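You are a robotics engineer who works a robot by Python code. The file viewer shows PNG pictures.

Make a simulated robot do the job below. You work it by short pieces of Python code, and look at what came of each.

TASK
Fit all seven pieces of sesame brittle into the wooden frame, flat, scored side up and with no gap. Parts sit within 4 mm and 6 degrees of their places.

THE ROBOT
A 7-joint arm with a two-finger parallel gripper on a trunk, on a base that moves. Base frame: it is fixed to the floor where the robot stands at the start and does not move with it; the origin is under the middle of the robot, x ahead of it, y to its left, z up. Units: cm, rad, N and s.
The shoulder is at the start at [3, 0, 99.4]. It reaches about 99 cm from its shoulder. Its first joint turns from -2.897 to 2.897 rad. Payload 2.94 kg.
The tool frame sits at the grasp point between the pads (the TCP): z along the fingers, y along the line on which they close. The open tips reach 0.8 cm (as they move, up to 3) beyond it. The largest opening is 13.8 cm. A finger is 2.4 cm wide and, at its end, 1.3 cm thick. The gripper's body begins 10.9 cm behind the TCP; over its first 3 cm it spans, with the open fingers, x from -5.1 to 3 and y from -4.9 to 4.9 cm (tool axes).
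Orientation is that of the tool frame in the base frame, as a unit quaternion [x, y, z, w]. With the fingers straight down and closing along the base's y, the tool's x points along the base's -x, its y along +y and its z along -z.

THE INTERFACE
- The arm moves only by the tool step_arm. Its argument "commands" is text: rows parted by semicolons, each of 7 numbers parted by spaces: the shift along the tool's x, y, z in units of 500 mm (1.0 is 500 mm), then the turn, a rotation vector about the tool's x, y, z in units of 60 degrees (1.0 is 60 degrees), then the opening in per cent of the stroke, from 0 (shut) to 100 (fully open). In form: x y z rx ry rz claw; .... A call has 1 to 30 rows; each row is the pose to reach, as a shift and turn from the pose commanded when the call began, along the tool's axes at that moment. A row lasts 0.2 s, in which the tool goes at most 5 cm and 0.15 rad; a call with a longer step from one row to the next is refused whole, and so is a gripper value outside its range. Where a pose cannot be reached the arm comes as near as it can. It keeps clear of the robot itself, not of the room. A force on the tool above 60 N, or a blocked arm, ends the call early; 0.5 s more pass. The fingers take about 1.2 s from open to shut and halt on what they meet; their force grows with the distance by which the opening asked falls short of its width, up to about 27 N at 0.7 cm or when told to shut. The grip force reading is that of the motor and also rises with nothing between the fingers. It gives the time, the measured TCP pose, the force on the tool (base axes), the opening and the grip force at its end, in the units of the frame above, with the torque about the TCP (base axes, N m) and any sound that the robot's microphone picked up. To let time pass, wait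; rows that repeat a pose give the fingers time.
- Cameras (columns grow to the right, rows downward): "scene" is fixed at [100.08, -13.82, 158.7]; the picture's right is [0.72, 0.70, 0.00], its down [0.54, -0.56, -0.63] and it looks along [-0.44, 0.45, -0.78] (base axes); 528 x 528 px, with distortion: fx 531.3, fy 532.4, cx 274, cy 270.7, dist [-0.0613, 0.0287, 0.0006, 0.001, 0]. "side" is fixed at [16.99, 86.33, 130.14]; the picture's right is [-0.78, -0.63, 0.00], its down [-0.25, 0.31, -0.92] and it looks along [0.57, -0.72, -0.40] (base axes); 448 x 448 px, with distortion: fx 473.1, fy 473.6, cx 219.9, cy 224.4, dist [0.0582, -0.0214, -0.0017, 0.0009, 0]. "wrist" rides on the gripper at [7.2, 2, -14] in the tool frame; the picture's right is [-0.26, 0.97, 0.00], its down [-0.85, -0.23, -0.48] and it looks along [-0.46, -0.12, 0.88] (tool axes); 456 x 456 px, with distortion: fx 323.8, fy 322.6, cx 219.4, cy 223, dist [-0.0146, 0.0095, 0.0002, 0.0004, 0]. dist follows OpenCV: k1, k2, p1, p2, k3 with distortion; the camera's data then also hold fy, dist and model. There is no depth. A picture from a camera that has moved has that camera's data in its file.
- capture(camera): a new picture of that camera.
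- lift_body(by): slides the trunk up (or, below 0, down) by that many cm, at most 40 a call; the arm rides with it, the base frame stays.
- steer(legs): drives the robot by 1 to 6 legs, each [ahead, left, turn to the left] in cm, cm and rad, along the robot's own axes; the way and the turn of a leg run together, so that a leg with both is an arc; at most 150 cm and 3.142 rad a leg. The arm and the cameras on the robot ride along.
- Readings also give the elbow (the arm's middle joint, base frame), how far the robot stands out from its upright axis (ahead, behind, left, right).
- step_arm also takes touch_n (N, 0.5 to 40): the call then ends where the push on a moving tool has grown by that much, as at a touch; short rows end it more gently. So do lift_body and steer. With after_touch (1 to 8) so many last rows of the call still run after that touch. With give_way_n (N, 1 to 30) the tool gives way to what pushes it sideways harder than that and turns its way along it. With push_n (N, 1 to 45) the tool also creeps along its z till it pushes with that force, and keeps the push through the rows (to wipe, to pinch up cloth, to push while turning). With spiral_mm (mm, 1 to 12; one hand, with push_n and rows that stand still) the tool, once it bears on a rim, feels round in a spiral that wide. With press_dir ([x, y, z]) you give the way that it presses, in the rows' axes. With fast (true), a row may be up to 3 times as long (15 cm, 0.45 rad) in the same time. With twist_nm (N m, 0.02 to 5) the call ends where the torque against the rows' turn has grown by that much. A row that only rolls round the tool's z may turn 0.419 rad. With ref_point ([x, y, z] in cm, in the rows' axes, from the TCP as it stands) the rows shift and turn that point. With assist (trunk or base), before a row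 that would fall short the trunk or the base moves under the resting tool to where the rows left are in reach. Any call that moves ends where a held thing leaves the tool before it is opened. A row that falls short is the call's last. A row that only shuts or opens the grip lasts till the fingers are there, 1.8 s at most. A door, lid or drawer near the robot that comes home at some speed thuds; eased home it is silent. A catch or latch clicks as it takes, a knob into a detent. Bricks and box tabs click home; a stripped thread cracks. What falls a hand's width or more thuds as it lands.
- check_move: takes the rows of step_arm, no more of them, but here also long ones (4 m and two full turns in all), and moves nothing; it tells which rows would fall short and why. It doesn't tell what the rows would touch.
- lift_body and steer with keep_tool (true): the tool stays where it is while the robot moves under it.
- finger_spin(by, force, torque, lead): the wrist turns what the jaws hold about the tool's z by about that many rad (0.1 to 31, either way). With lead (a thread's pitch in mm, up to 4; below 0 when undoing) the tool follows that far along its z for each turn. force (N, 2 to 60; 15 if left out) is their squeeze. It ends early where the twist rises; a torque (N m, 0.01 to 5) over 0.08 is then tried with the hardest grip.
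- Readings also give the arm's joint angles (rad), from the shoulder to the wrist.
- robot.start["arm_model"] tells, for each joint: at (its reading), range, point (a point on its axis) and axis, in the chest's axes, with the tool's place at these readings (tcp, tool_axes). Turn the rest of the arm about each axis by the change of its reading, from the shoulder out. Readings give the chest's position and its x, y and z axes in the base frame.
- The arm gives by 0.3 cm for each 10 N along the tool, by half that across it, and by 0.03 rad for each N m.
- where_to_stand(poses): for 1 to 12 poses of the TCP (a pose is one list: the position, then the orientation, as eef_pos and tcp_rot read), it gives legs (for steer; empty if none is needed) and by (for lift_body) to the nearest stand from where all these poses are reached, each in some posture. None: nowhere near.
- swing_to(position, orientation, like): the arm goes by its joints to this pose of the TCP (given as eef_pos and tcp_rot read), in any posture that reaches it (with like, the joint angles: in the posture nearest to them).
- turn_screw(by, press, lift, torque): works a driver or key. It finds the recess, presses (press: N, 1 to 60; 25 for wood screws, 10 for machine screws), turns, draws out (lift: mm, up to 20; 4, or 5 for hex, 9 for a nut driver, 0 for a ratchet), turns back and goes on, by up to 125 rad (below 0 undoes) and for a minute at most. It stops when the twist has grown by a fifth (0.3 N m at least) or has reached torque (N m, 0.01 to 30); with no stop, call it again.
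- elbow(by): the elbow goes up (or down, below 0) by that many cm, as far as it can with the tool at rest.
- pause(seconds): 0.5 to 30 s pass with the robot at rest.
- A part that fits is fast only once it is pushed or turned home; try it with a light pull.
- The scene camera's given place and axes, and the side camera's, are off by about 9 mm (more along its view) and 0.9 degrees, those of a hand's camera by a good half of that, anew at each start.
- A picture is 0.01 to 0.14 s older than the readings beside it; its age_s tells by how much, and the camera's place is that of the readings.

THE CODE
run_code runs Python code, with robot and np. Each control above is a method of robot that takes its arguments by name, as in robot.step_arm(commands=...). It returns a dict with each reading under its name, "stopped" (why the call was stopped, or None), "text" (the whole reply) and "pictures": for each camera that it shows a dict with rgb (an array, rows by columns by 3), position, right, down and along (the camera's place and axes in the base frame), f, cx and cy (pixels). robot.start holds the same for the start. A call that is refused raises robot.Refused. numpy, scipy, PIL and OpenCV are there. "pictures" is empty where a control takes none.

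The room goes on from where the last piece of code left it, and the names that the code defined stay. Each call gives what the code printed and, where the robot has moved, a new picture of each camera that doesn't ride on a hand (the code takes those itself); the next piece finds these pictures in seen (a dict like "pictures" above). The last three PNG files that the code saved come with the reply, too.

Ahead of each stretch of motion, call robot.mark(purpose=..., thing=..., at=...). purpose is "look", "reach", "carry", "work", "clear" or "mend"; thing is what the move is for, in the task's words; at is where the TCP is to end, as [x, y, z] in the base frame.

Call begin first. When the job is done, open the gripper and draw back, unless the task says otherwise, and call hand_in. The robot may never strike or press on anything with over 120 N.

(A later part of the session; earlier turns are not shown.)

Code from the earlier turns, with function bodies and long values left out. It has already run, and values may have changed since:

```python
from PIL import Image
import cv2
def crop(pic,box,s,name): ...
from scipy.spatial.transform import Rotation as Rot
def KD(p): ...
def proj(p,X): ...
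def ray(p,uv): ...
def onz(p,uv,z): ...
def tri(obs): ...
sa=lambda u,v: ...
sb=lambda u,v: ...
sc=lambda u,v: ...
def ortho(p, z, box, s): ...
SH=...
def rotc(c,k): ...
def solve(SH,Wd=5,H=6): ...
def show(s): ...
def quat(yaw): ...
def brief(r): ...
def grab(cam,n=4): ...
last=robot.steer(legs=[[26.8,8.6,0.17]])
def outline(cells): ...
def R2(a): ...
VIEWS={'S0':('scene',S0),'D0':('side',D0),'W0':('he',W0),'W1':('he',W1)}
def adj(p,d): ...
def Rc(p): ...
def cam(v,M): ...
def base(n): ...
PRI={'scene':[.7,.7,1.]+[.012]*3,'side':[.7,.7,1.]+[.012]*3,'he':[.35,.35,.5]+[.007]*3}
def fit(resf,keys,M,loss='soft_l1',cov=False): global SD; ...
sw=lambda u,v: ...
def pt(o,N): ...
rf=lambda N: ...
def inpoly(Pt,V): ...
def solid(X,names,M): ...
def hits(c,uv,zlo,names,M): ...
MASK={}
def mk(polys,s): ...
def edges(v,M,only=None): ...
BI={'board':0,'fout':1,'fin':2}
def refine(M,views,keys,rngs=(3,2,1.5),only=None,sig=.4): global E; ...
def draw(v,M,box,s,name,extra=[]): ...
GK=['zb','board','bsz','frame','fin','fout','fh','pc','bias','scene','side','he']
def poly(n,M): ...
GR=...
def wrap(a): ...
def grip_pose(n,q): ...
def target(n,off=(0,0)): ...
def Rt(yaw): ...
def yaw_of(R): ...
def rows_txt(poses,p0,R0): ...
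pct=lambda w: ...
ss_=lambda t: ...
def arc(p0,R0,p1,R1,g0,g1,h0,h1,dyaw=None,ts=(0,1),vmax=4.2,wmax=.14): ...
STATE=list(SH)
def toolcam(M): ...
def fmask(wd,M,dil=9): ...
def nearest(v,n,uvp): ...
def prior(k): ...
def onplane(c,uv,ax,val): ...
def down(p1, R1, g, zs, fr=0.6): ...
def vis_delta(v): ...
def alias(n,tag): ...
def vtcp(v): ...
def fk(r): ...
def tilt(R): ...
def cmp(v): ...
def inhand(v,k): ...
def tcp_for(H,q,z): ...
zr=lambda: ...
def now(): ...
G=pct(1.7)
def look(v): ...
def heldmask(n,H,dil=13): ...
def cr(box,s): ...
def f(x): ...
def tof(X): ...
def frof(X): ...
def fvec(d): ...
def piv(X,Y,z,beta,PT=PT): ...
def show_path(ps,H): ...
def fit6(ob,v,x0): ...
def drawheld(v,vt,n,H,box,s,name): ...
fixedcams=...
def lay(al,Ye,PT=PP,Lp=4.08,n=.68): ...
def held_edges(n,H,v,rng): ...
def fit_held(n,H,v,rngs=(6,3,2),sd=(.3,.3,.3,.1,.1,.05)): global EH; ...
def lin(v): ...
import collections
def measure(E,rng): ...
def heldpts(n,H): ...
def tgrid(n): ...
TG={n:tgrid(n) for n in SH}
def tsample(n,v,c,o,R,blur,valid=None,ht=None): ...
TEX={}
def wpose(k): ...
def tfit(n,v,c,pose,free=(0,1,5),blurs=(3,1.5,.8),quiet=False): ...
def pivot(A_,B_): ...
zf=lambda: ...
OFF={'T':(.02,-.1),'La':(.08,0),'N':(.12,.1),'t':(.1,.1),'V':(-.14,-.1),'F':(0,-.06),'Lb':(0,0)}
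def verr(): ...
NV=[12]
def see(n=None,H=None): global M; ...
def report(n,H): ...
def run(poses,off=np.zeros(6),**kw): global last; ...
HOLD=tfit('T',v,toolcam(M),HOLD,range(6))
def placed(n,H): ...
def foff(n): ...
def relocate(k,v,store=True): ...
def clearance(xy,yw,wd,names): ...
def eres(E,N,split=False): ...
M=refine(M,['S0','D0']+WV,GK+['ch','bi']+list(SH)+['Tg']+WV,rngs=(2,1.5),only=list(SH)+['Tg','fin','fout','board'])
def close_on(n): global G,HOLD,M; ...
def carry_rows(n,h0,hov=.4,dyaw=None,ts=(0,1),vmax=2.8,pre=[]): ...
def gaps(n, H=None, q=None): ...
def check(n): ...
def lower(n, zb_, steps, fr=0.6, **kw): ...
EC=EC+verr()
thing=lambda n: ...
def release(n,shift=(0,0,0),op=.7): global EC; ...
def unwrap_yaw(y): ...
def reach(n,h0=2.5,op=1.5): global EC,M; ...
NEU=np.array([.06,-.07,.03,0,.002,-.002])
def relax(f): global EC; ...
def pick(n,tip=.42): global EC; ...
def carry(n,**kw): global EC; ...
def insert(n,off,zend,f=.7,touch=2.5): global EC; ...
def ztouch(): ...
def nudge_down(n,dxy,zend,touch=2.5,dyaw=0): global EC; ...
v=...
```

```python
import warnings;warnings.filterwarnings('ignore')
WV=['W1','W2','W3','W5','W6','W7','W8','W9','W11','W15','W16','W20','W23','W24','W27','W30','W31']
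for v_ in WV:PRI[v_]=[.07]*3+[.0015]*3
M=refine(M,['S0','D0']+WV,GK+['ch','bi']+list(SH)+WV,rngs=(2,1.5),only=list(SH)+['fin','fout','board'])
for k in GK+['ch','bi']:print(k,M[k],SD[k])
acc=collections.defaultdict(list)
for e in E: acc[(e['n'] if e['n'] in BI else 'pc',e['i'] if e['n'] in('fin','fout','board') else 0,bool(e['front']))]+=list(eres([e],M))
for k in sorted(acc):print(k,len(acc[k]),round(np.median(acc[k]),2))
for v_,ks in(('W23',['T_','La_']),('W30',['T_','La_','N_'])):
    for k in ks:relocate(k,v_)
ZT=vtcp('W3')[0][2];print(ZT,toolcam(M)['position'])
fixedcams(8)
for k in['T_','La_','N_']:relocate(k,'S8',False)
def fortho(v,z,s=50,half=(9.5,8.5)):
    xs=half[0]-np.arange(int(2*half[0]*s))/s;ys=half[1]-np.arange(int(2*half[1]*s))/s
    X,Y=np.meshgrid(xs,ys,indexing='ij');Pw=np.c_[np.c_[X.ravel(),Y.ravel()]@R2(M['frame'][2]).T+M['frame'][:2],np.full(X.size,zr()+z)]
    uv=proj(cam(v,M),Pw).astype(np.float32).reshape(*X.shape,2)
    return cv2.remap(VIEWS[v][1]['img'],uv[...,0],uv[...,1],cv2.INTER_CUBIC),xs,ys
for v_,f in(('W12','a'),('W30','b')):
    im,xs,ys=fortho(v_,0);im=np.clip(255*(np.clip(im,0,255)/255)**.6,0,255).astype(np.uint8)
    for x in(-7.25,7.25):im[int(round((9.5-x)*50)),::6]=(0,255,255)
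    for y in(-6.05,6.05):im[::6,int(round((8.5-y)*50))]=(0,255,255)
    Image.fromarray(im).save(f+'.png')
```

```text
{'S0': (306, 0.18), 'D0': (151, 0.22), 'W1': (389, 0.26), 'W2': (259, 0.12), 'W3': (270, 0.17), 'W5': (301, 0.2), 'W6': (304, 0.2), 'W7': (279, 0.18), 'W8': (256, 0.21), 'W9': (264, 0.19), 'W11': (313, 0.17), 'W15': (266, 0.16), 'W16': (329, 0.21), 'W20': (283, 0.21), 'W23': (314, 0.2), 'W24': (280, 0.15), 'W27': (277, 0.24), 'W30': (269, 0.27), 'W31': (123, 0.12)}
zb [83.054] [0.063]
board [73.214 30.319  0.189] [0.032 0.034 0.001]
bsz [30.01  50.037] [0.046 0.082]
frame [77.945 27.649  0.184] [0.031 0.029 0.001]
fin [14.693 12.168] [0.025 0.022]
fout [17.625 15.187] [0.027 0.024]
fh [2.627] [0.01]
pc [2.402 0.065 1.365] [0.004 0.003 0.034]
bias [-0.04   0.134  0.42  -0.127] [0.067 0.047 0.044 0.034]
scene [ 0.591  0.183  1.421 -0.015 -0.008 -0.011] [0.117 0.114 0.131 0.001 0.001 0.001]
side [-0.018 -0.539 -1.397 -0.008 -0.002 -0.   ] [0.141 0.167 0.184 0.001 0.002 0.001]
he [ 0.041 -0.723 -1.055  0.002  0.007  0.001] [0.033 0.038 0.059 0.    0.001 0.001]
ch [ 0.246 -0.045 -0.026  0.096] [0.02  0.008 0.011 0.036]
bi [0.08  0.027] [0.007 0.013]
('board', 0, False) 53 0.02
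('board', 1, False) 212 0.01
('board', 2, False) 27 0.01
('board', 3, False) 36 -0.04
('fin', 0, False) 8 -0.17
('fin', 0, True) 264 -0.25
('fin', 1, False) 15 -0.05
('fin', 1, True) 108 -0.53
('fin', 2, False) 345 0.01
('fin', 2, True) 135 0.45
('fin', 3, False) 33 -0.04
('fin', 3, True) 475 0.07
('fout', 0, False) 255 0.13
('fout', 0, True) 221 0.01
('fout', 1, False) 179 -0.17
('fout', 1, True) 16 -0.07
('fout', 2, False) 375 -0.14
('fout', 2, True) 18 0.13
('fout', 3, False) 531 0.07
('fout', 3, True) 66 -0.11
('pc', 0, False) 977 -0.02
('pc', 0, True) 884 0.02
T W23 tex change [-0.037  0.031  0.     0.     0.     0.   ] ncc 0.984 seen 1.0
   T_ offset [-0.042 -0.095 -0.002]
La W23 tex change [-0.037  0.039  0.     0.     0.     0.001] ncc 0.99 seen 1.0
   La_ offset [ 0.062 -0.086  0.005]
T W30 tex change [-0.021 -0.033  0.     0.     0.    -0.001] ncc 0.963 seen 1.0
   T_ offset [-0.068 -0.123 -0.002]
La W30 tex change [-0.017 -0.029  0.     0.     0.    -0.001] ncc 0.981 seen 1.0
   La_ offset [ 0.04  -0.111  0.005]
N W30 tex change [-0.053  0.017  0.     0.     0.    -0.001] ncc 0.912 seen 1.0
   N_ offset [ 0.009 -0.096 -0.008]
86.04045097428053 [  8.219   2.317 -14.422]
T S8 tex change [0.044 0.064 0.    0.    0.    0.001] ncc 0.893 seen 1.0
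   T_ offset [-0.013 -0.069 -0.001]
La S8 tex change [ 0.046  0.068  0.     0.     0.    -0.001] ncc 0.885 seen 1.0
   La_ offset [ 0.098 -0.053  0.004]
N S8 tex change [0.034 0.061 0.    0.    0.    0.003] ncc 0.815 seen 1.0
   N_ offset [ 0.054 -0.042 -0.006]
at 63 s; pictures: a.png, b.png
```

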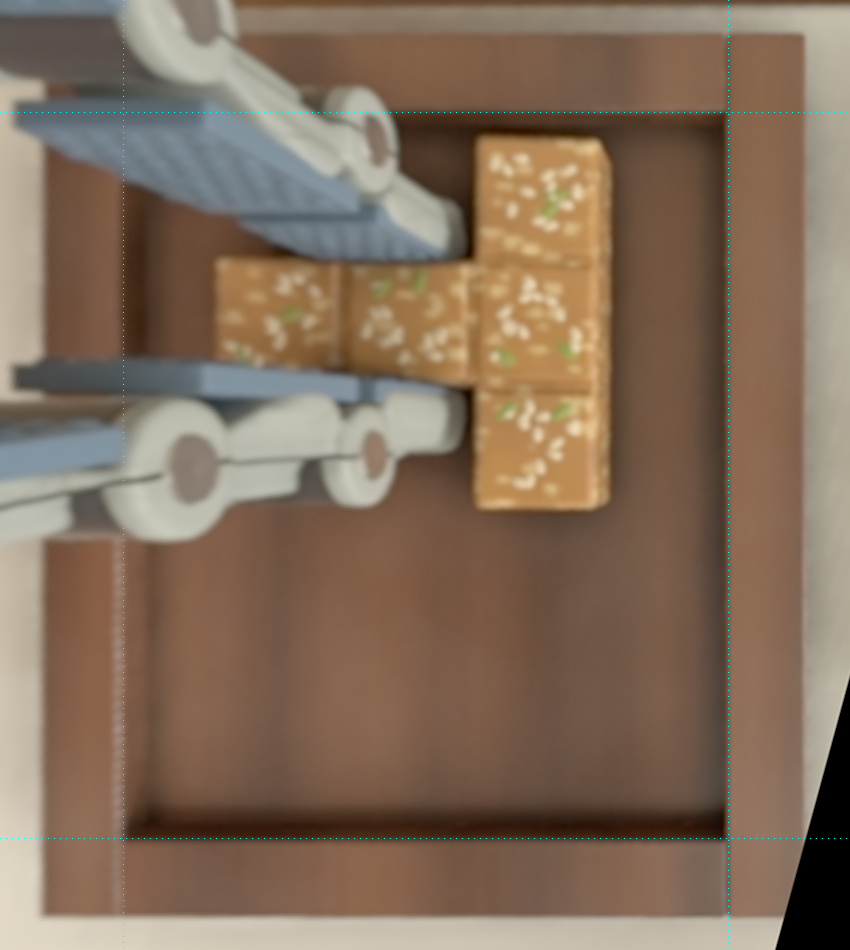

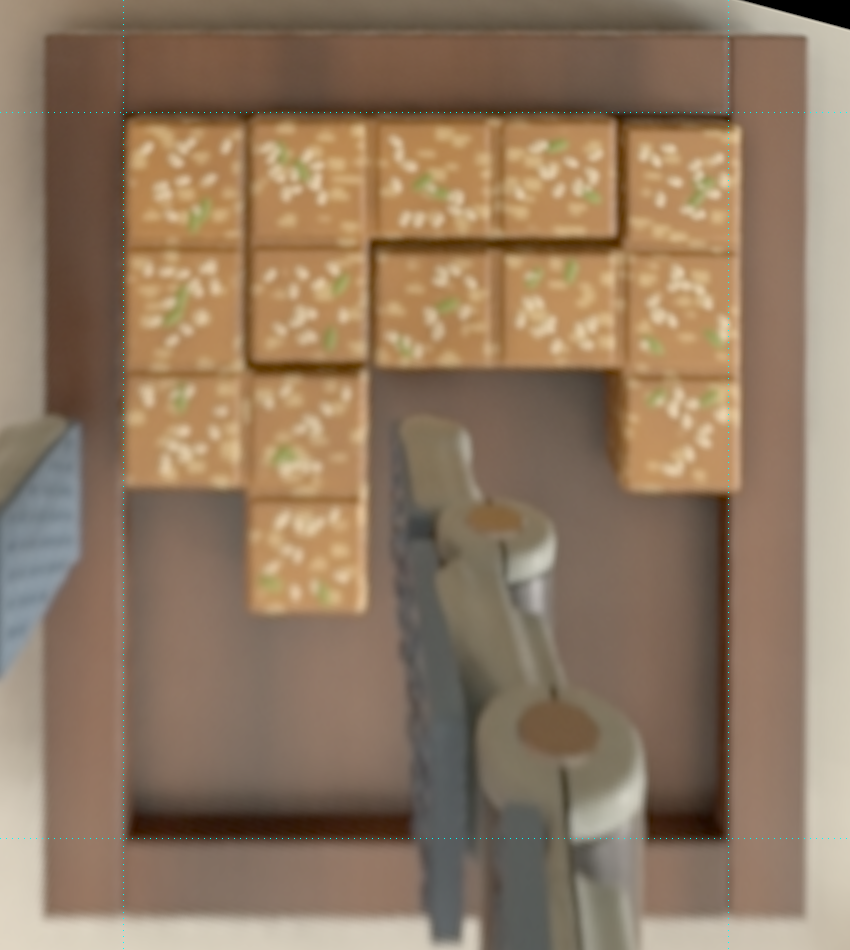

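```python
_edges=edges
def edges(v,M,only=None): return [e for e in _edges(v,M,only) if not(e['n']=='fin' and e['front'] and e['i'] in(0,1))]
M['fin']=np.array([14.5,12.1])
M=refine(M,['S0','D0']+WV,[k for k in GK if k!='fin']+['ch','bi']+list(SH)+WV,rngs=(2.5,1.5),only=list(SH)+['fin','fout','board'])
for k in SD:
    if k[0]!='W':print(k,M[k],SD[k])
for v_,ks in(('W15',['T_']),('W23',['T_','La_']),('S8',['T_','La_','N_']),('W30',['T_','La_','N_'])):
    for k in ks:relocate(k,v_)
ZT=vtcp('W3')[0][2];print(ZT,toolcam(M)['position'])
_gaps=gaps
def gaps(n,H=None,q=None):
    ex=M['pc'][1]-.05;return {k:round(g-ex*(1 if 'fin' in k else 2),2) for k,g in _gaps(n,H,q).items()}
print(gaps('t',q=target('t',(0,0))))
```

```text
{'S0': (288, 0.16), 'D0': (141, 0.2), 'W1': (347, 0.15), 'W2': (259, 0.13), 'W3': (287, 0.17), 'W5': (264, 0.13), 'W6': (273, 0.12), 'W7': (278, 0.16), 'W8': (249, 0.13), 'W9': (267, 0.13), 'W11': (281, 0.12), 'W15': (234, 0.11), 'W16': (310, 0.15), 'W20': (244, 0.12), 'W23': (280, 0.15), 'W24': (286, 0.15), 'W27': (250, 0.15), 'W30': (247, 0.12), 'W31': (123, 0.12)}
zb [83.129] [0.062]
board [73.232 30.305  0.19 ] [0.032 0.033 0.001]
bsz [29.837 49.749] [0.029 0.054]
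frame [77.938 27.675  0.184] [0.031 0.029 0.001]
fout [17.579 15.149] [0.015 0.014]
fh [2.671] [0.01]
pc [2.386 0.065 1.351] [0.002 0.003 0.034]
bias [-0.045 -0.002  0.018 -0.107] [0.066 0.047 0.046 0.033]
scene [ 0.652  0.25   1.904 -0.015 -0.008 -0.012] [0.116 0.114 0.092 0.001 0.001 0.001]
side [-0.208 -0.512 -0.894 -0.007 -0.    -0.001] [0.143 0.164 0.151 0.001 0.002 0.001]
he [ 0.061 -0.69  -0.97   0.002  0.007  0.001] [0.033 0.038 0.057 0.    0.001 0.001]
ch [0.258 0.047 0.01  0.094] [0.019 0.008 0.011 0.035]
bi [0.071 0.043] [0.008 0.012]
La [87.25  15.779  0.245] [0.035 0.033 0.002]
Lb [58.431 49.265  0.12 ] [0.041 0.04  0.002]
V [60.798 41.378  0.18 ] [0.036 0.036 0.002]
t [65.282 10.029  0.223] [0.038 0.035 0.002]
T [70.42  44.607  0.242] [0.036 0.034 0.002]
F [80.102 46.244  0.562] [0.036 0.034 0.001]
N [79.44  14.158  0.664] [0.035 0.031 0.001]
T W15 tex change [0.045 0.058 0.    0.    0.    0.003] ncc 0.983 seen 1.0
   T_ offset [ 0.012 -0.131  0.   ]
T W23 tex change [-0.052  0.002  0.     0.     0.    -0.001] ncc 0.982 seen 1.0
   T_ offset [-0.038 -0.12  -0.   ]
La W23 tex change [-0.024 -0.004  0.     0.     0.     0.001] ncc 0.988 seen 1.0
   La_ offset [ 0.056 -0.121  0.006]
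T S8 tex change [ 0.03  -0.006  0.     0.     0.     0.   ] ncc 0.894 seen 1.0
   T_ offset [-0.01  -0.131 -0.   ]
La S8 tex change [ 0.041  0.007  0.     0.     0.    -0.003] ncc 0.886 seen 1.0
   La_ offset [ 0.097 -0.121  0.004]
N S8 tex change [ 0.033 -0.014  0.     0.     0.     0.003] ncc 0.816 seen 1.0
   N_ offset [ 0.048 -0.112 -0.005]
T W30 tex change [-0.037  0.014  0.     0.     0.    -0.001] ncc 0.961 seen 1.0
   T_ offset [-0.044 -0.111 -0.001]
La W30 tex change [-0.045  0.004  0.     0.     0.     0.002] ncc 0.978 seen 1.0
   La_ offset [ 0.054 -0.109  0.005]
N W30 tex change [-0.029 -0.001  0.     0.     0.    -0.001] ncc 0.907 seen 1.0
   N_ offset [ 0.019 -0.107 -0.007]
86.06486375097786 [  8.146   2.319 -14.363]
{'+XN_': np.float64(0.1), '+Yfin': np.float64(0.13), '-Xfin': np.float64(0.14), '-YN_': np.float64(0.18)}
at 63 s; pictures: none, as the robot has not moved
```

```python
M['fin']=np.array([14.58,12.17])
M=refine(M,['S0','D0']+WV,[k for k in GK if k!='fin']+['ch','bi']+list(SH)+WV,rngs=(1.5,),only=list(SH)+['fin','fout','board'])
print(M['pc'],M['fh'],M['zb'])
M['fd']=np.array([.64])
for v_,ks in(('W16',['T_']),('W15',['T_']),('W23',['T_','La_']),('S8',['T_','La_','N_']),('W30',['T_','La_','N_'])):
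    for k in ks:relocate(k,v_)
ZT=vtcp('W3')[0][2];print(ZT,toolcam(M)['position'])
def gaps(n,H=None,q=None):
    ex=M['pc'][1]-.05;return {k:round(float(g-ex*(1 if 'fin' in k else 2)),2) for k,g in _gaps(n,H,q).items()}
def see(n=None,H=None):
    global M
    NV[0]+=1;v='W%d'%NV[0];look(v)
    if n:MASK[v]|=heldmask(n,H)
    PRI[v]=[.1]*3+[.002]*3
    M=refine(M,[v],[v],rngs=(5,2,1.5),only=list(SH)+['fin','fout','board']);print(v,'tcp',now()[0],tilt(now()[1]),'err',verr(),'fit',M[v]);return v
def check(n):
    v=see(n,HOLD);tfit(n,v,toolcam(M),HOLD,range(6));VIEWS[v][1]['occ']=heldmask(n,HOLD,5)
    for k in STATE:
        if '_' in k:relocate(k,v)
    report(n,HOLD);print(gaps(n,HOLD));return v
OFF['t']=(0,-.02);print(gaps('t',q=target('t',OFF['t'])))
NEU=np.array([.19,-.03,.0,.002,.002,-.002])
v=pick('t');v=carry('t');draw(v,M,(0,0,456,456),2.4,'c.png')
```

```text
{'S0': (288, 0.17), 'D0': (141, 0.18), 'W1': (346, 0.16), 'W2': (269, 0.13), 'W3': (288, 0.17), 'W5': (262, 0.13), 'W6': (274, 0.12), 'W7': (278, 0.17), 'W8': (250, 0.13), 'W9': (269, 0.13), 'W11': (281, 0.12), 'W15': (233, 0.11), 'W16': (309, 0.15), 'W20': (245, 0.12), 'W23': (281, 0.14), 'W24': (283, 0.14), 'W27': (262, 0.16), 'W30': (260, 0.14), 'W31': (123, 0.12)}
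[2.399 0.065 1.366] [2.683] [83.071]
T W16 tex change [ 0.11  -0.05   0.     0.     0.     0.001] ncc 0.946 seen 0.59
   T_ offset [ 0.029 -0.145 -0.   ]
T W15 tex change [-0.017  0.016  0.     0.     0.     0.001] ncc 0.985 seen 1.0
   T_ offset [ 0.015 -0.126  0.   ]
T W23 tex change [-0.054 -0.007  0.     0.     0.    -0.001] ncc 0.984 seen 1.0
   T_ offset [-0.039 -0.123 -0.001]
La W23 tex change [0.042 0.002 0.    0.    0.    0.001] ncc 0.989 seen 1.0
   La_ offset [ 0.059 -0.116  0.006]
T S8 tex change [ 0.02   0.012  0.     0.     0.    -0.   ] ncc 0.893 seen 1.0
   T_ offset [-0.017 -0.115 -0.001]
La S8 tex change [ 0.029  0.02   0.     0.     0.    -0.002] ncc 0.885 seen 1.0
   La_ offset [ 0.091 -0.102  0.004]
N S8 tex change [0.033 0.037 0.    0.    0.    0.002] ncc 0.815 seen 1.0
   N_ offset [ 0.047 -0.09  -0.005]
T W30 tex change [-0.022 -0.011  0.     0.     0.    -0.   ] ncc 0.962 seen 1.0
   T_ offset [-0.041 -0.122 -0.001]
La W30 tex change [-0.029 -0.015  0.     0.     0.     0.002] ncc 0.98 seen 1.0
   La_ offset [ 0.06  -0.111  0.006]
N W30 tex change [-0.02  -0.016  0.     0.     0.    -0.001] ncc 0.91 seen 1.0
   N_ offset [ 0.025 -0.102 -0.007]
86.04359363072713 [  8.211   2.319 -14.415]
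{'+XN_': 0.11, '+Yfin': 0.16, '-Xfin': 0.14, '-YN_': 0.15}
rows 4 stop None t 64.6 pos [66.45, 10.03, 86.34] F [0.6, 0.6, 0.1] None Tq [0.03, 0.0, 0.05] w 6.05 0.1 q [0.452, 0.168, 0.264, 2.135, -0.056, 0.843, -1.775]
{'W32': (122, 0.12)}
W32 tcp [66.506  9.935 86.533] [-0.001 -0.004  1.793] err [ 0.039  0.021  0.069 -0.001 -0.004 -0.002] fit [-0.048 -0.003 -0.021  0.001  0.001 -0.001]
{(-1, 't'): 0.73, (1, 't'): 0.65}
rows 1 stop None t 65.7 pos [66.44, 10.03, 86.35] F [-0.6, 0.7, 0.5] [-0.02, -0.11, 0.17] Tq [0.0, 0.03, -0.02] w 4.69 18.6 q [0.452, 0.168, 0.264, 2.135, -0.056, 0.843, -1.775]
{'W33': (47, 0.08)}
W33 tcp [66.487  9.972 86.502] [-0.    -0.004  1.792] err [-0.019  0.037 -0.031  0.     0.    -0.001] fit [-0.026  0.008  0.023  0.     0.    -0.   ]
t W33 tex change [ 0.018  0.038  0.     0.     0.    -0.002] ncc 0.97 seen 0.98
hold [-0.271  1.22   3.426]
t W33 tex change [-0.026 -0.005  0.054 -0.001  0.    -0.   ] ncc 0.971 seen 0.98
rows 19 stop None t 69.9 pos [73.44, 30.51, 90.38] F [-0.1, 0.9, -0.5] None Tq [-0.02, 0.01, -0.03] w 4.69 18.7 q [-0.059, 0.384, 0.222, 1.702, -0.096, 1.065, 0.302]
{'W34': (201, 0.37)}
W34 tcp [73.402 30.564 90.39 ] [-0.002 -0.005  0.181] err [-0.093  0.097  0.08   0.002 -0.005 -0.002] fit [-0.03  -0.11   0.095 -0.005  0.    -0.   ]
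t W34 tex change [-0.024 -0.023  0.04  -0.002 -0.001 -0.001] ncc 0.937 seen 0.98
T W34 tex change [ 0.004 -0.003  0.     0.     0.    -0.004] ncc 0.95 seen 0.2
   T_ offset [-0.037 -0.125 -0.004]
La W34 tex change [0.022 0.001 0.    0.    0.    0.002] ncc 0.946 seen 0.91
   La_ offset [ 0.082 -0.114  0.008]
N W34 tex change [ 0.007  0.008  0.     0.     0.    -0.001] ncc 0.936 seen 0.71
   N_ offset [ 0.033 -0.095 -0.007]
t offset from nominal [-0.053  0.095  1.847] want (0, -0.02) turn [ 0.001 -0.006 -0.002]
{'+XN_': 0.17, '+Yfin': 0.04, '-Xfin': 0.09, '-YN_': 0.25}
EC [ 0.097  0.067  0.08   0.004 -0.003 -0.004]
at 70 s; pictures: scene, side, c.png
```

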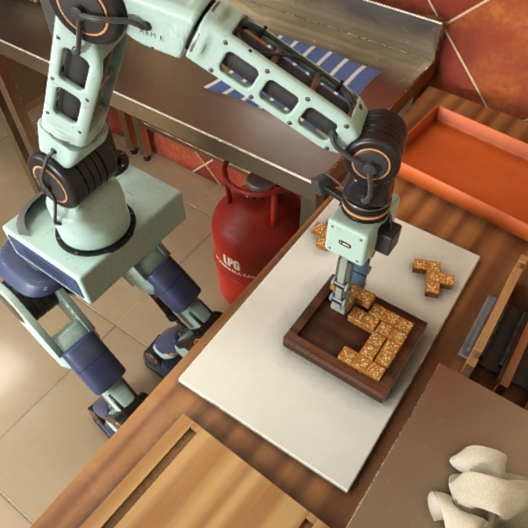

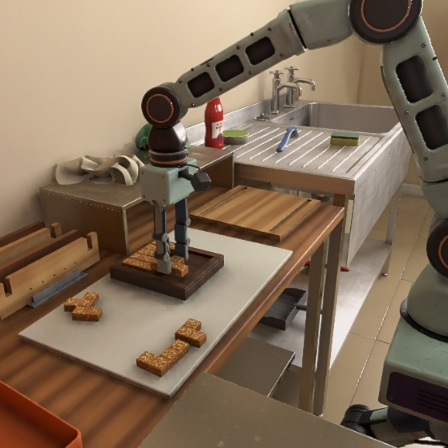

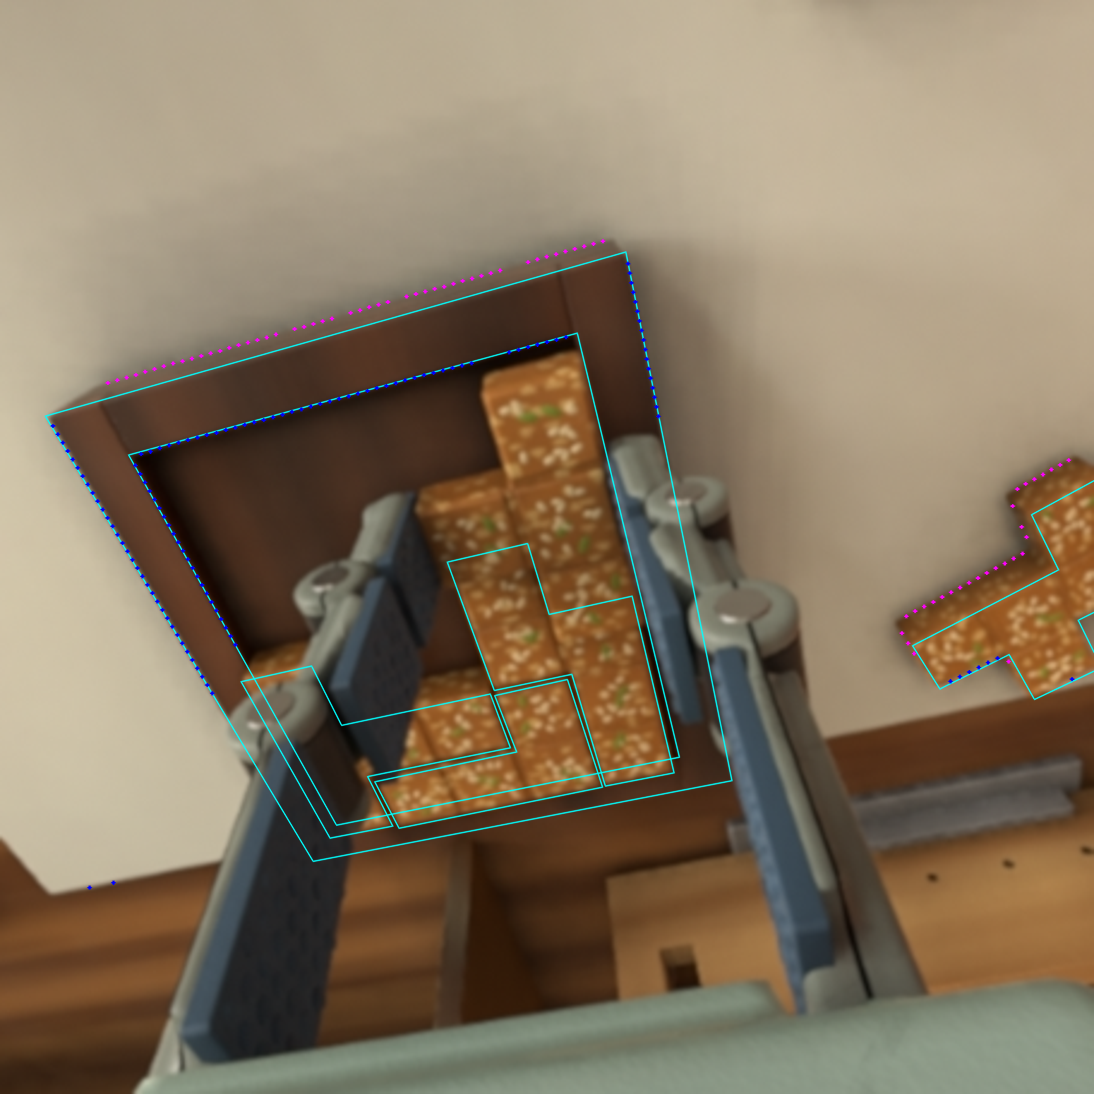

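```python
HOLD=(HOLD[0]+np.array([-.015,-.015,.025]),HOLD[1]);print(ztouch())
v=insert('t',(0,-.01),ztouch()+.07,f=.3);draw(v,M,(20,80,340,380),3.6,'c.png')
```

```text
0.288818882943361
rows 6 stop stopped in row 6: the force on the tool changed by as much as was asked; the commanded pose now lies on the row's line, as far along as the tool got t 71.8 pos [73.68, 30.43, 89.23] F [0.8, 0.1, 0.1] None Tq [0.01, 0.0, -0.01] w 4.69 18.3 q [-0.063, 0.401, 0.216, 1.71, -0.103, 1.045, 0.305]
{'W35': (200, 0.37)}
W35 tcp [73.382 30.477 89.175] [-0.008  0.002  0.182] err [-0.093 -0.012  0.246 -0.004  0.001 -0.002] fit [ 0.085 -0.101  0.035 -0.005 -0.    -0.001]
t W35 tex change [-0.008 -0.008  0.013 -0.003 -0.    -0.001] ncc 0.938 seen 0.98
T W35 tex change [-0.001  0.003  0.     0.     0.    -0.003] ncc 0.954 seen 0.21
   T_ offset [-0.037 -0.122 -0.008]
La W35 tex change [0.01  0.007 0.    0.    0.    0.001] ncc 0.95 seen 0.91
   La_ offset [ 0.093 -0.109  0.009]
N W35 tex change [0.007 0.005 0.    0.    0.    0.   ] ncc 0.942 seen 0.83
   N_ offset [ 0.041 -0.091 -0.007]
t offset from nominal [-0.099 -0.02   0.602] want (0, -0.02) turn [-0.004  0.002 -0.002]
{'+XN_': 0.23, '+Yfin': 0.15, '-Xfin': 0.04, '-YN_': 0.14}
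EC [ 0.032  0.026  0.    -0.001 -0.001 -0.005]
at 72 s; pictures: scene, side, c.png
```

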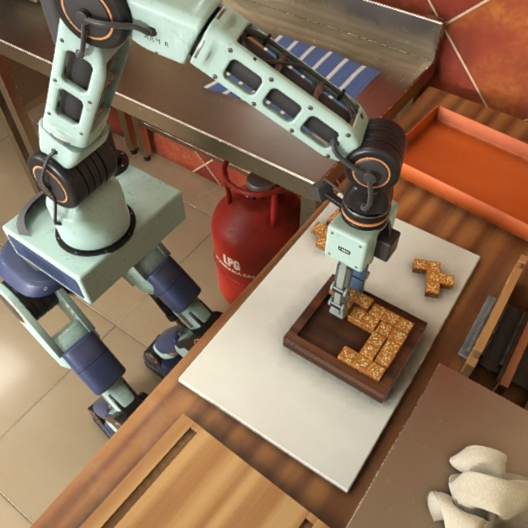

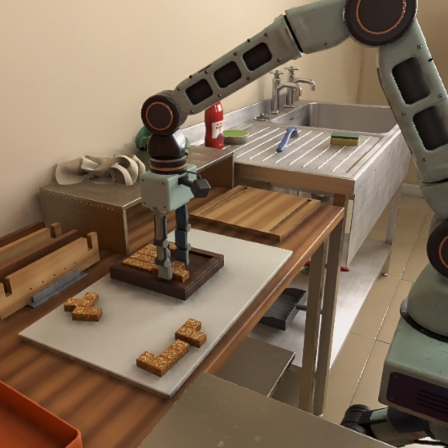

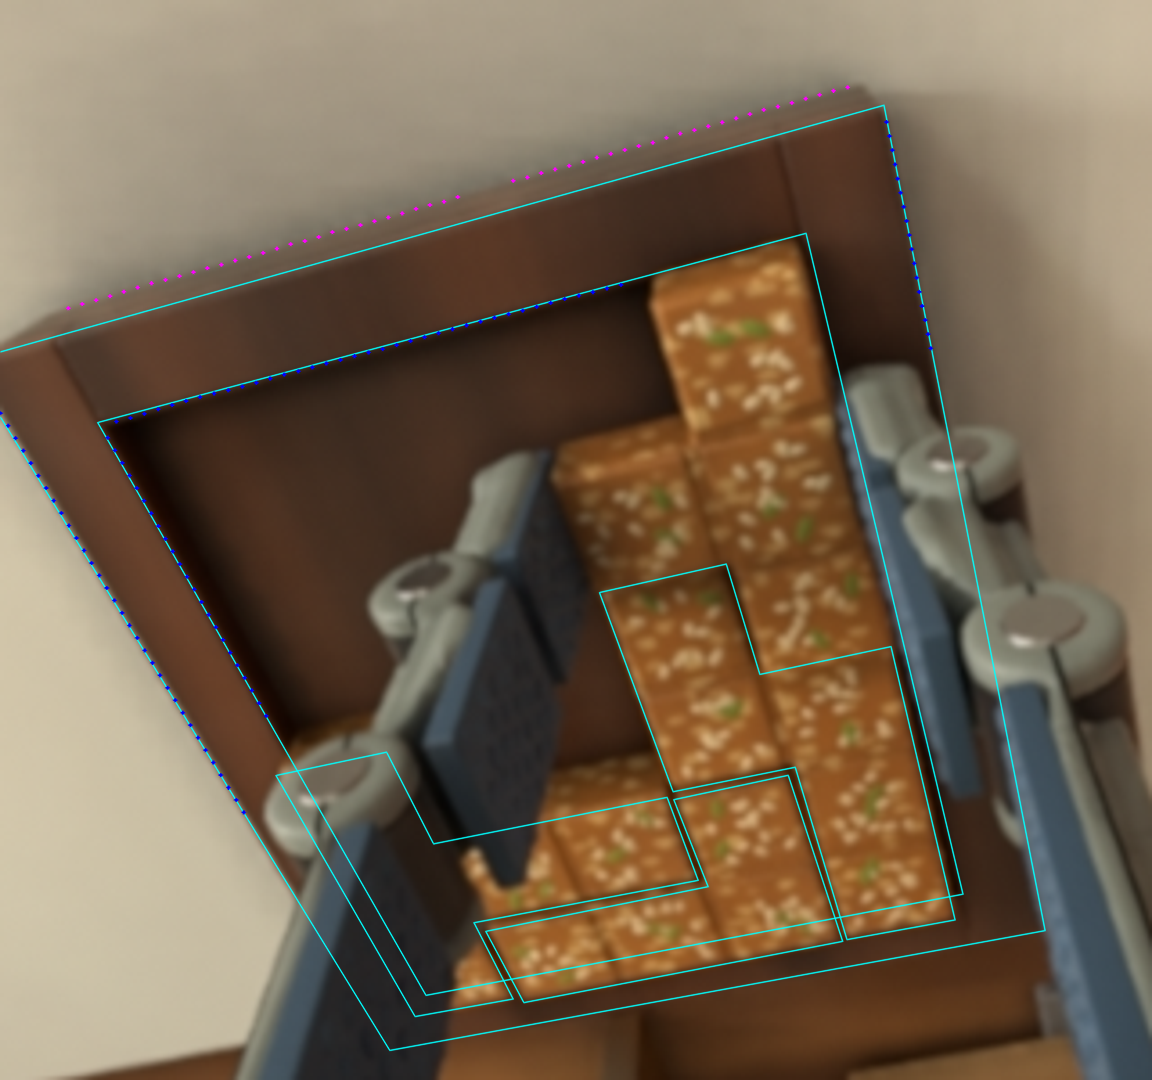

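```python
def gaps(n,H=None,q=None):
    ex=M['pc'][1]-.05;return {k:round(float(g-(ex+.04 if 'fin' in k else 2*ex)),2) for k,g in _gaps(n,H,q).items()}
v=nudge_down('t',(.17,.01),.34);draw(v,M,(20,80,340,380),3.6,'c.png')
```

```text
t offset from nominal [-0.099 -0.02   0.602] want (0, -0.02) turn [-0.004  0.002 -0.002]
rows 5 stop None t 73.0 pos [73.67, 30.55, 88.97] F [-0.2, 0.9, -0.1] None Tq [0.0, 0.02, 0.03] w 4.69 17.5 q [-0.065, 0.407, 0.216, 1.71, -0.103, 1.044, 0.307]
{'W36': (203, 0.4)}
W36 tcp [73.461 30.558 89.025] [-0.008  0.002  0.181] err [-0.086  0.04   0.112  0.    -0.    -0.   ] fit [ 0.037 -0.038  0.069 -0.006 -0.002 -0.002]
t W36 tex change [-0.008 -0.008  0.012 -0.002 -0.    -0.001] ncc 0.938 seen 0.98
T W36 tex change [ 0.004 -0.005  0.     0.     0.     0.002] ncc 0.952 seen 0.2
   T_ offset [-0.035 -0.128 -0.006]
La W36 tex change [-0.004 -0.002  0.     0.     0.    -0.   ] ncc 0.95 seen 0.9
   La_ offset [ 0.089 -0.111  0.009]
N W36 tex change [ 0.001 -0.001  0.     0.     0.    -0.001] ncc 0.945 seen 0.85
   N_ offset [ 0.042 -0.093 -0.008]
t offset from nominal [-0.006  0.046  0.452] want (0, -0.02) turn [-0.004  0.002 -0.002]
{'+XN_': 0.13, '+Yfin': 0.04, '-Xfin': 0.1, '-YN_': 0.2}
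EC [-0.054  0.066  0.112 -0.001 -0.001 -0.006]
at 73 s; pictures: scene, side, c.png
```

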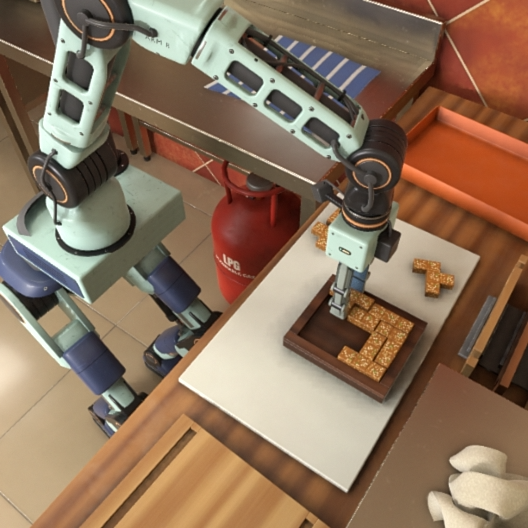

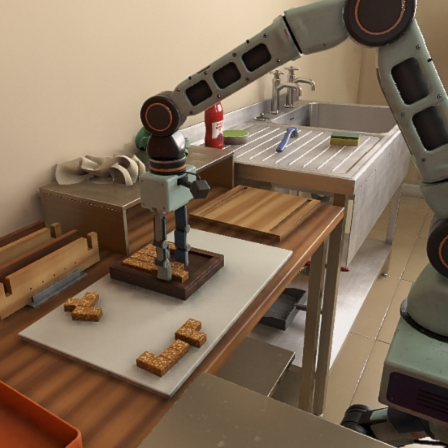

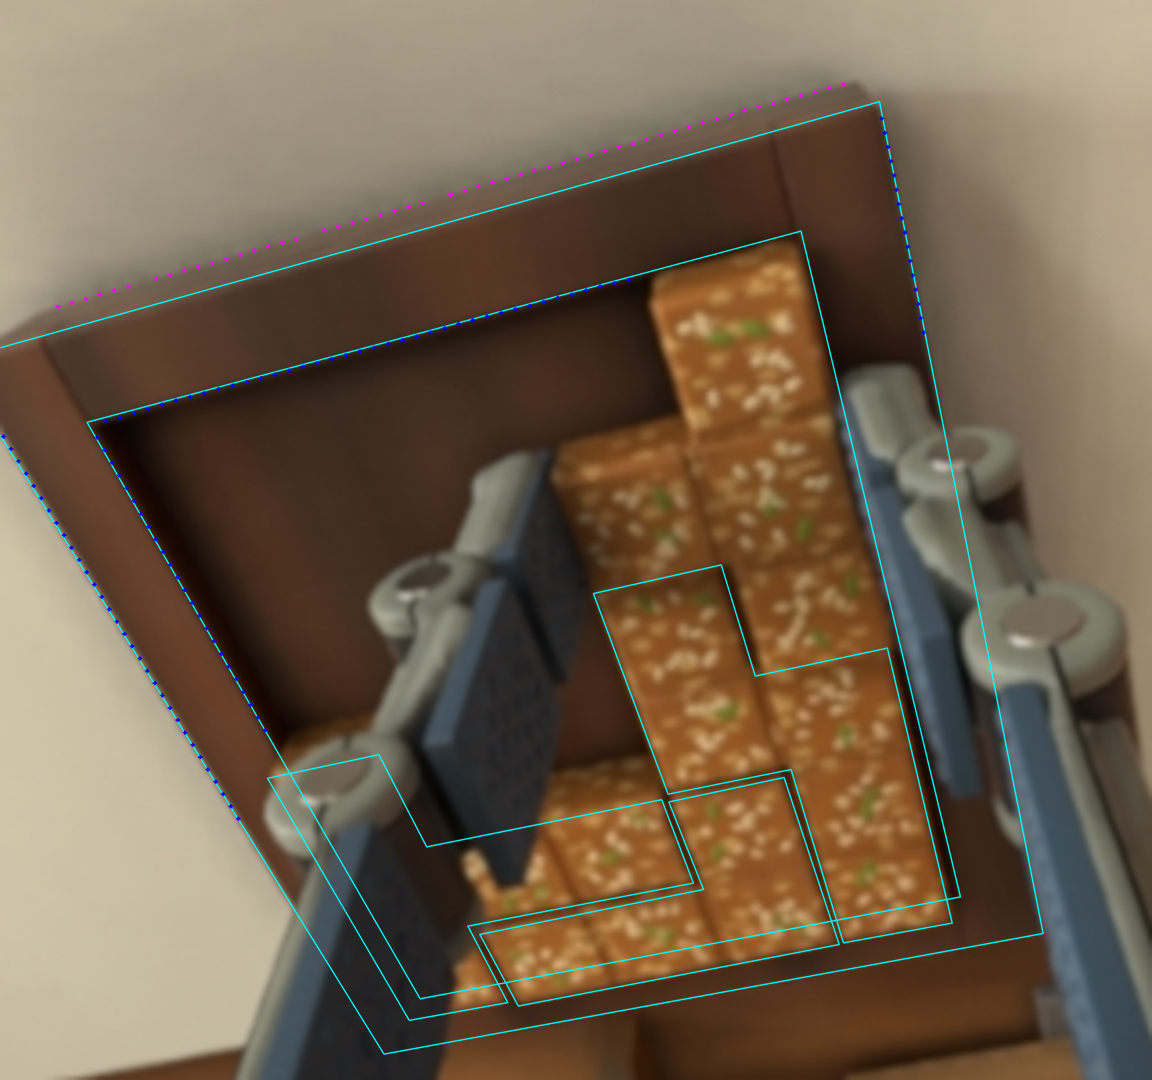

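```python
def release(n,shift=(0,0,0),op=.7):
    global EC
    placed(n,HOLD);p0,R0=now();p=p0+fvec(shift);g=pct(GR[n][2]*2.4-.1+op)
    if np.any(shift):
        run([(p,R0,G)]);v=see(n,HOLD);EC=EC+verr();STATE.remove(n+'_');report(n,HOLD);print(gaps(n,HOLD));placed(n,HOLD);p,R0=now()
    robot.mark(purpose='clear',thing=thing(n),at=[float(q) for q in p+[0,0,2.2]])
    run([(p,R0,g),(p+[0,0,.7],R0,g),(p+[0,0,2.2],R0,g)])
    v=see();EC=EC+verr()
    for k in STATE:
        if '_' in k:relocate(k,v)
    tfit(n,v,cam(v,M),wpose(n+'_'),range(6));return v
def relocate(k,v,store=True):
    n=base(k);_,ok=tsample(n,v,cam(v,M),*wpose(k),1)
    if ok.sum()<.55*TG[n][1].sum():return
    o,R=tfit(n,v,cam(v,M),wpose(k));old=M[k];M[k]=np.r_[o[:2],R.as_rotvec()[2]]
    if '_' in k:print('  ',k,'offset',foff(n))
    if not store:M[k]=old
relocate('T_','W30')
GR['V']=((.1,.5),-90,2)
v=release('t',(.14,0,-.04));draw(v,M,(20,80,340,380),3.6,'a.png')
if abs(foff('t')[:2]).max()<.25:
    v=reach('V');draw(v,M,(0,0,456,456),2.4,'c.png')
```

```text
T W30 tex change [-0.007  0.005  0.     0.     0.     0.005] ncc 0.962 seen 1.0
   T_ offset [-0.041 -0.122 -0.001]
rows 1 stop None t 73.7 pos [73.78, 30.55, 88.93] F [0.3, 0.1, 0.3] None Tq [0.03, 0.03, 0.02] w 4.69 18.2 q [-0.065, 0.414, 0.216, 1.702, -0.105, 1.044, 0.307]
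{'W37': (201, 0.4)}
W37 tcp [73.685 30.573 88.932] [-0.008  0.001  0.182] err [ 0.087 -0.01  -0.054 -0.    -0.     0.   ] fit [-0.036 -0.119 -0.001 -0.006  0.    -0.   ]
t offset from nominal [0.218 0.02  0.359] want (0, -0.02) turn [-0.004  0.001 -0.002]
{'+XN_': -0.09, '+Yfin': 0.07, '-Xfin': 0.32, '-YN_': 0.18}
rows 3 stop None t 75.0 pos [73.86, 30.42, 91.27] F [-0.6, -0.7, 0.1] None Tq [-0.01, 0.06, 0.01] w 5.42 0.2 q [-0.059, 0.386, 0.218, 1.674, -0.096, 1.098, 0.297]
{'W38': (180, 0.26)}
W38 tcp [73.664 30.426 91.205] [-0.006  0.001  0.181] err [-0.021 -0.147  0.074  0.002 -0.    -0.   ] fit [ 0.01  -0.112  0.055 -0.003  0.    -0.   ]
La W38 tex change [-0.019 -0.005  0.     0.     0.    -0.001] ncc 0.946 seen 0.99
   La_ offset [ 0.069 -0.112  0.007]
N W38 tex change [0.046 0.012 0.    0.    0.    0.007] ncc 0.948 seen 0.99
   N_ offset [ 0.089 -0.089 -0.001]
t W38 tex change [-0.07  -0.061  0.     0.     0.     0.001] ncc 0.936 seen 1.0
   t_ offset [ 0.138 -0.027 -0.   ]
t W38 tex change [ 0.027 -0.001 -0.063 -0.     0.002  0.   ] ncc 0.938 seen 1.0
rows 14 stop None t 78.2 pos [59.68, 41.11, 88.32] F [0.5, 1.1, -0.9] None Tq [-0.02, 0.0, -0.02] w 5.99 0.1 q [-0.51, 0.26, 0.094, 1.937, -0.024, 0.948, 2.176]
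{'W39': (188, 0.37)}
W39 tcp [59.52  41.267 88.478] [-0.004 -0.011 -1.39 ] err [-0.066  0.289  0.078 -0.004 -0.011  0.   ] fit [-0.19  -0.053 -0.049 -0.006  0.014  0.006]
{'W39': (194, 0.34)}
[60.753 41.362  0.178] EC [-0.055  0.198  0.21  -0.003 -0.013 -0.005]
at 78 s; pictures: scene, side, a.png, c.png
```

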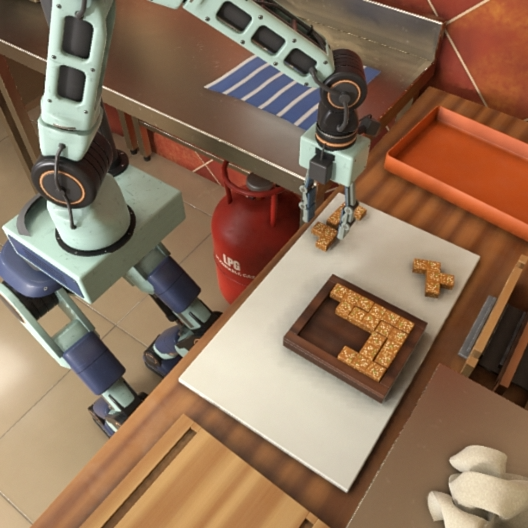

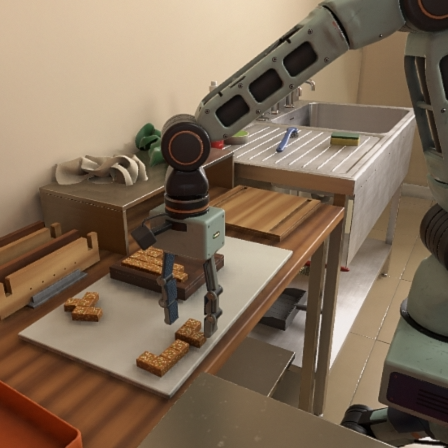

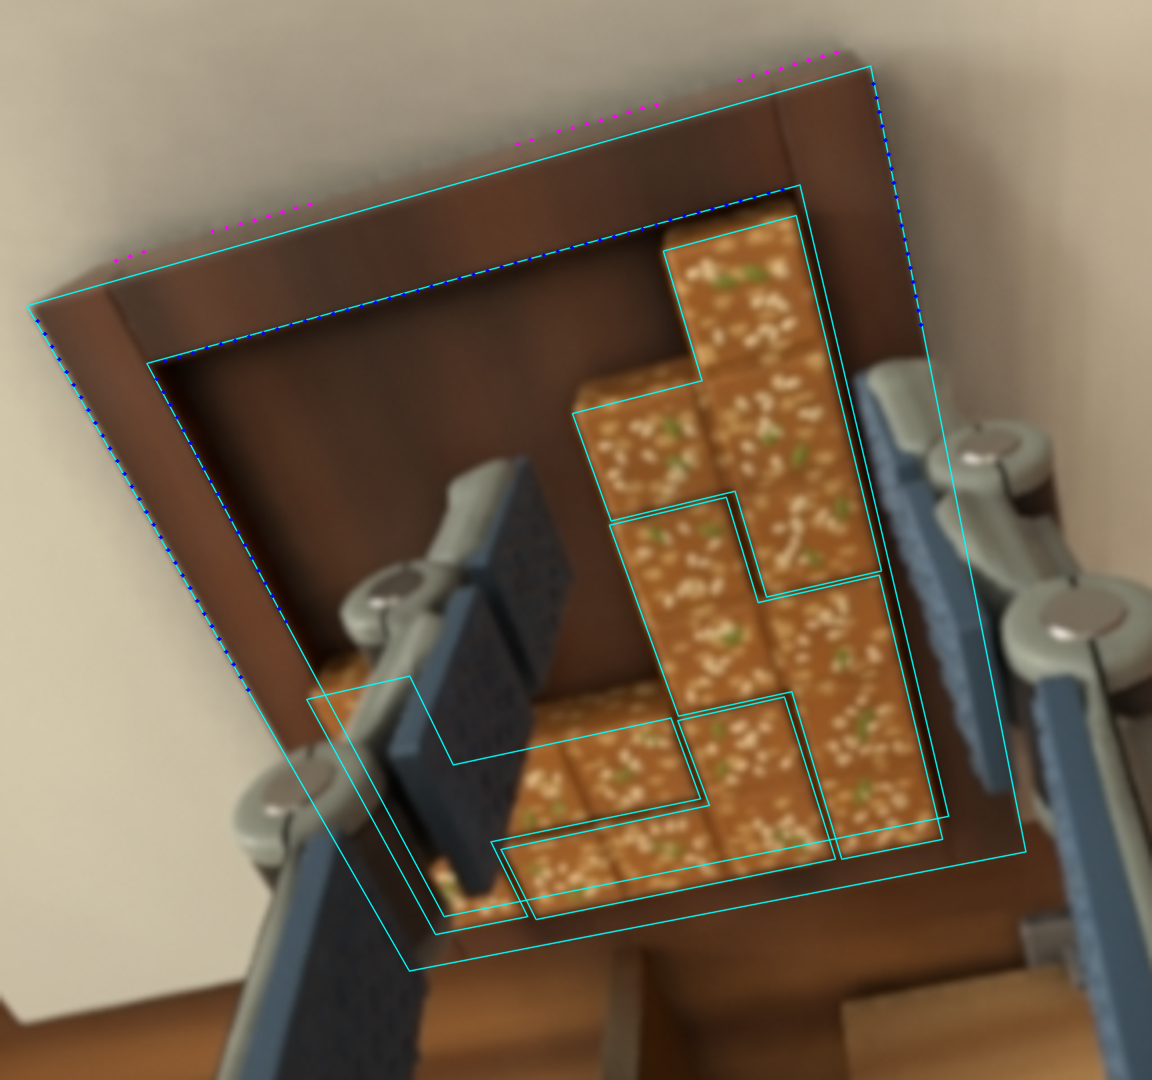

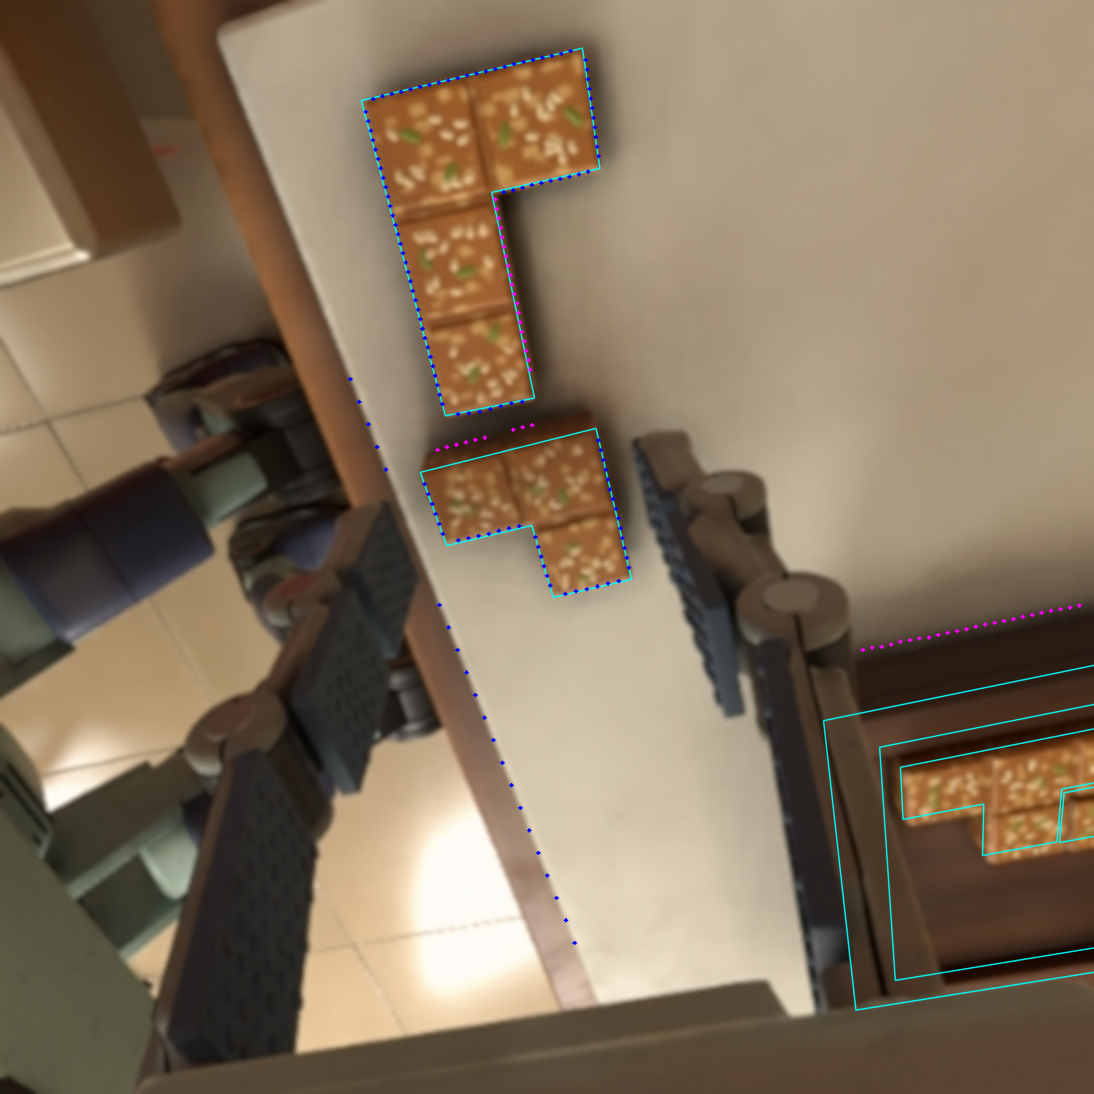

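```python
def edges(v,M,only=None):
    c=cam(v,M);cf=tof(c['position'])[0];out=[]
    for e in _edges(v,M,only):
        if e['n']=='fin' and e['front'] and e['i'] in(0,1):continue
        if e['n']=='board' and e['i']==3 and v[0]=='W':continue
        if e['n']=='fout' and e['front'] and [-cf[1]-7.6,cf[0]-8.8,cf[1]-7.6,-cf[0]-8.8][e['i']]/cf[2]<.3:continue
        out.append(e)
    return out
def refit(v):
    global M
    M[v]=np.zeros(6);PRI[v]=[.1]*3+[.0015]*3
    M=refine(M,[v],[v],rngs=(5,2,1.5),only=list(SH)+['fin','fout']);print(v,M[v],vtcp(v)[0],tilt(vtcp(v)[1]))
M=refine(M,['W2','W3','W1','S0'],['V'],rngs=(2,),only=['V']);print(M['V'])
old=vtcp('W39');refit('W39');new=vtcp('W39');EC=EC+np.r_[new[0]-old[0],(new[1]*old[1].inv()).as_rotvec()];print(EC)
draw('W39',M,(0,0,456,456),2.4,'c.png')
TEX['V']=('W2','V');TEX['Lb']=('W2','Lb');TEX['F']=('W2','F')
for k in('V','Lb','t_'):relocate(k,'W39',False)
for v_ in('W35','W38'):refit(v_)
for k in('La_','N_','t_'):relocate(k,'W38')
pv,Rv=vtcp('W35');print('t at rim touch',tof(pv+Rv.apply(heldpts('t',HOLD)[0])).min(0))
fixedcams(9)
for k in('T_','La_','N_','t_'):relocate(k,'S9',False)
```

```text
{'W2': (68, 0.16), 'W3': (70, 0.2), 'W1': (34, 0.11), 'S0': (6, 0.54)}
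[60.724 41.43   0.181]
{'W39': (171, 0.52)}
W39 [-0.099 -0.02  -0.07  -0.005  0.01   0.006] [59.536 41.261 88.503] [-0.002 -0.007 -1.392]
[-0.077  0.2    0.148 -0.002 -0.012 -0.008]
V W39 tex change [ 0.02  -0.074  0.     0.     0.    -0.006] ncc 0.957 seen 1.0
Lb W39 tex change [ 0.04  -0.019  0.     0.     0.    -0.004] ncc 0.954 seen 1.0
t W39 tex change [ 0.222 -0.39   0.     0.     0.    -0.003] ncc 0.81 seen 0.82
   t_ offset [ 0.285 -0.451 -0.004]
{'W35': (144, 0.16)}
W35 [ 0.042 -0.013 -0.005  0.     0.001  0.   ] [73.36  30.457 89.21 ] [-0.006  0.007  0.181]
{'W38': (142, 0.17)}
W38 [-0.015 -0.048  0.035  0.001  0.001  0.001] [73.66  30.413 91.226] [-0.005  0.005  0.181]
La W38 tex change [-0.034 -0.01   0.     0.     0.    -0.002] ncc 0.945 seen 0.99
   La_ offset [ 0.034 -0.116  0.006]
N W38 tex change [-0.018 -0.011  0.     0.     0.    -0.   ] ncc 0.947 seen 0.99
   N_ offset [ 0.069 -0.096 -0.001]
t W38 tex change [-0.011 -0.007  0.     0.     0.    -0.001] ncc 0.936 seen 1.0
   t_ offset [ 0.126 -0.033 -0.001]
t at rim touch [-7.273  1.238 -0.028]
T S9 tex change [0.022 0.011 0.    0.    0.    0.   ] ncc 0.893 seen 1.0
   T_ offset [-0.017 -0.115 -0.001]
La S9 tex change [ 0.053  0.024  0.     0.     0.    -0.002] ncc 0.885 seen 1.0
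   La_ offset [ 0.091 -0.101  0.004]
N S9 tex change [0.042 0.024 0.    0.    0.    0.001] ncc 0.816 seen 1.0
   N_ offset [ 0.115 -0.08  -0.   ]
t S9 tex change [0.031 0.025 0.    0.    0.    0.002] ncc 0.839 seen 1.0
   t_ offset [ 0.162 -0.014  0.001]
at 78 s; pictures: c.png
```

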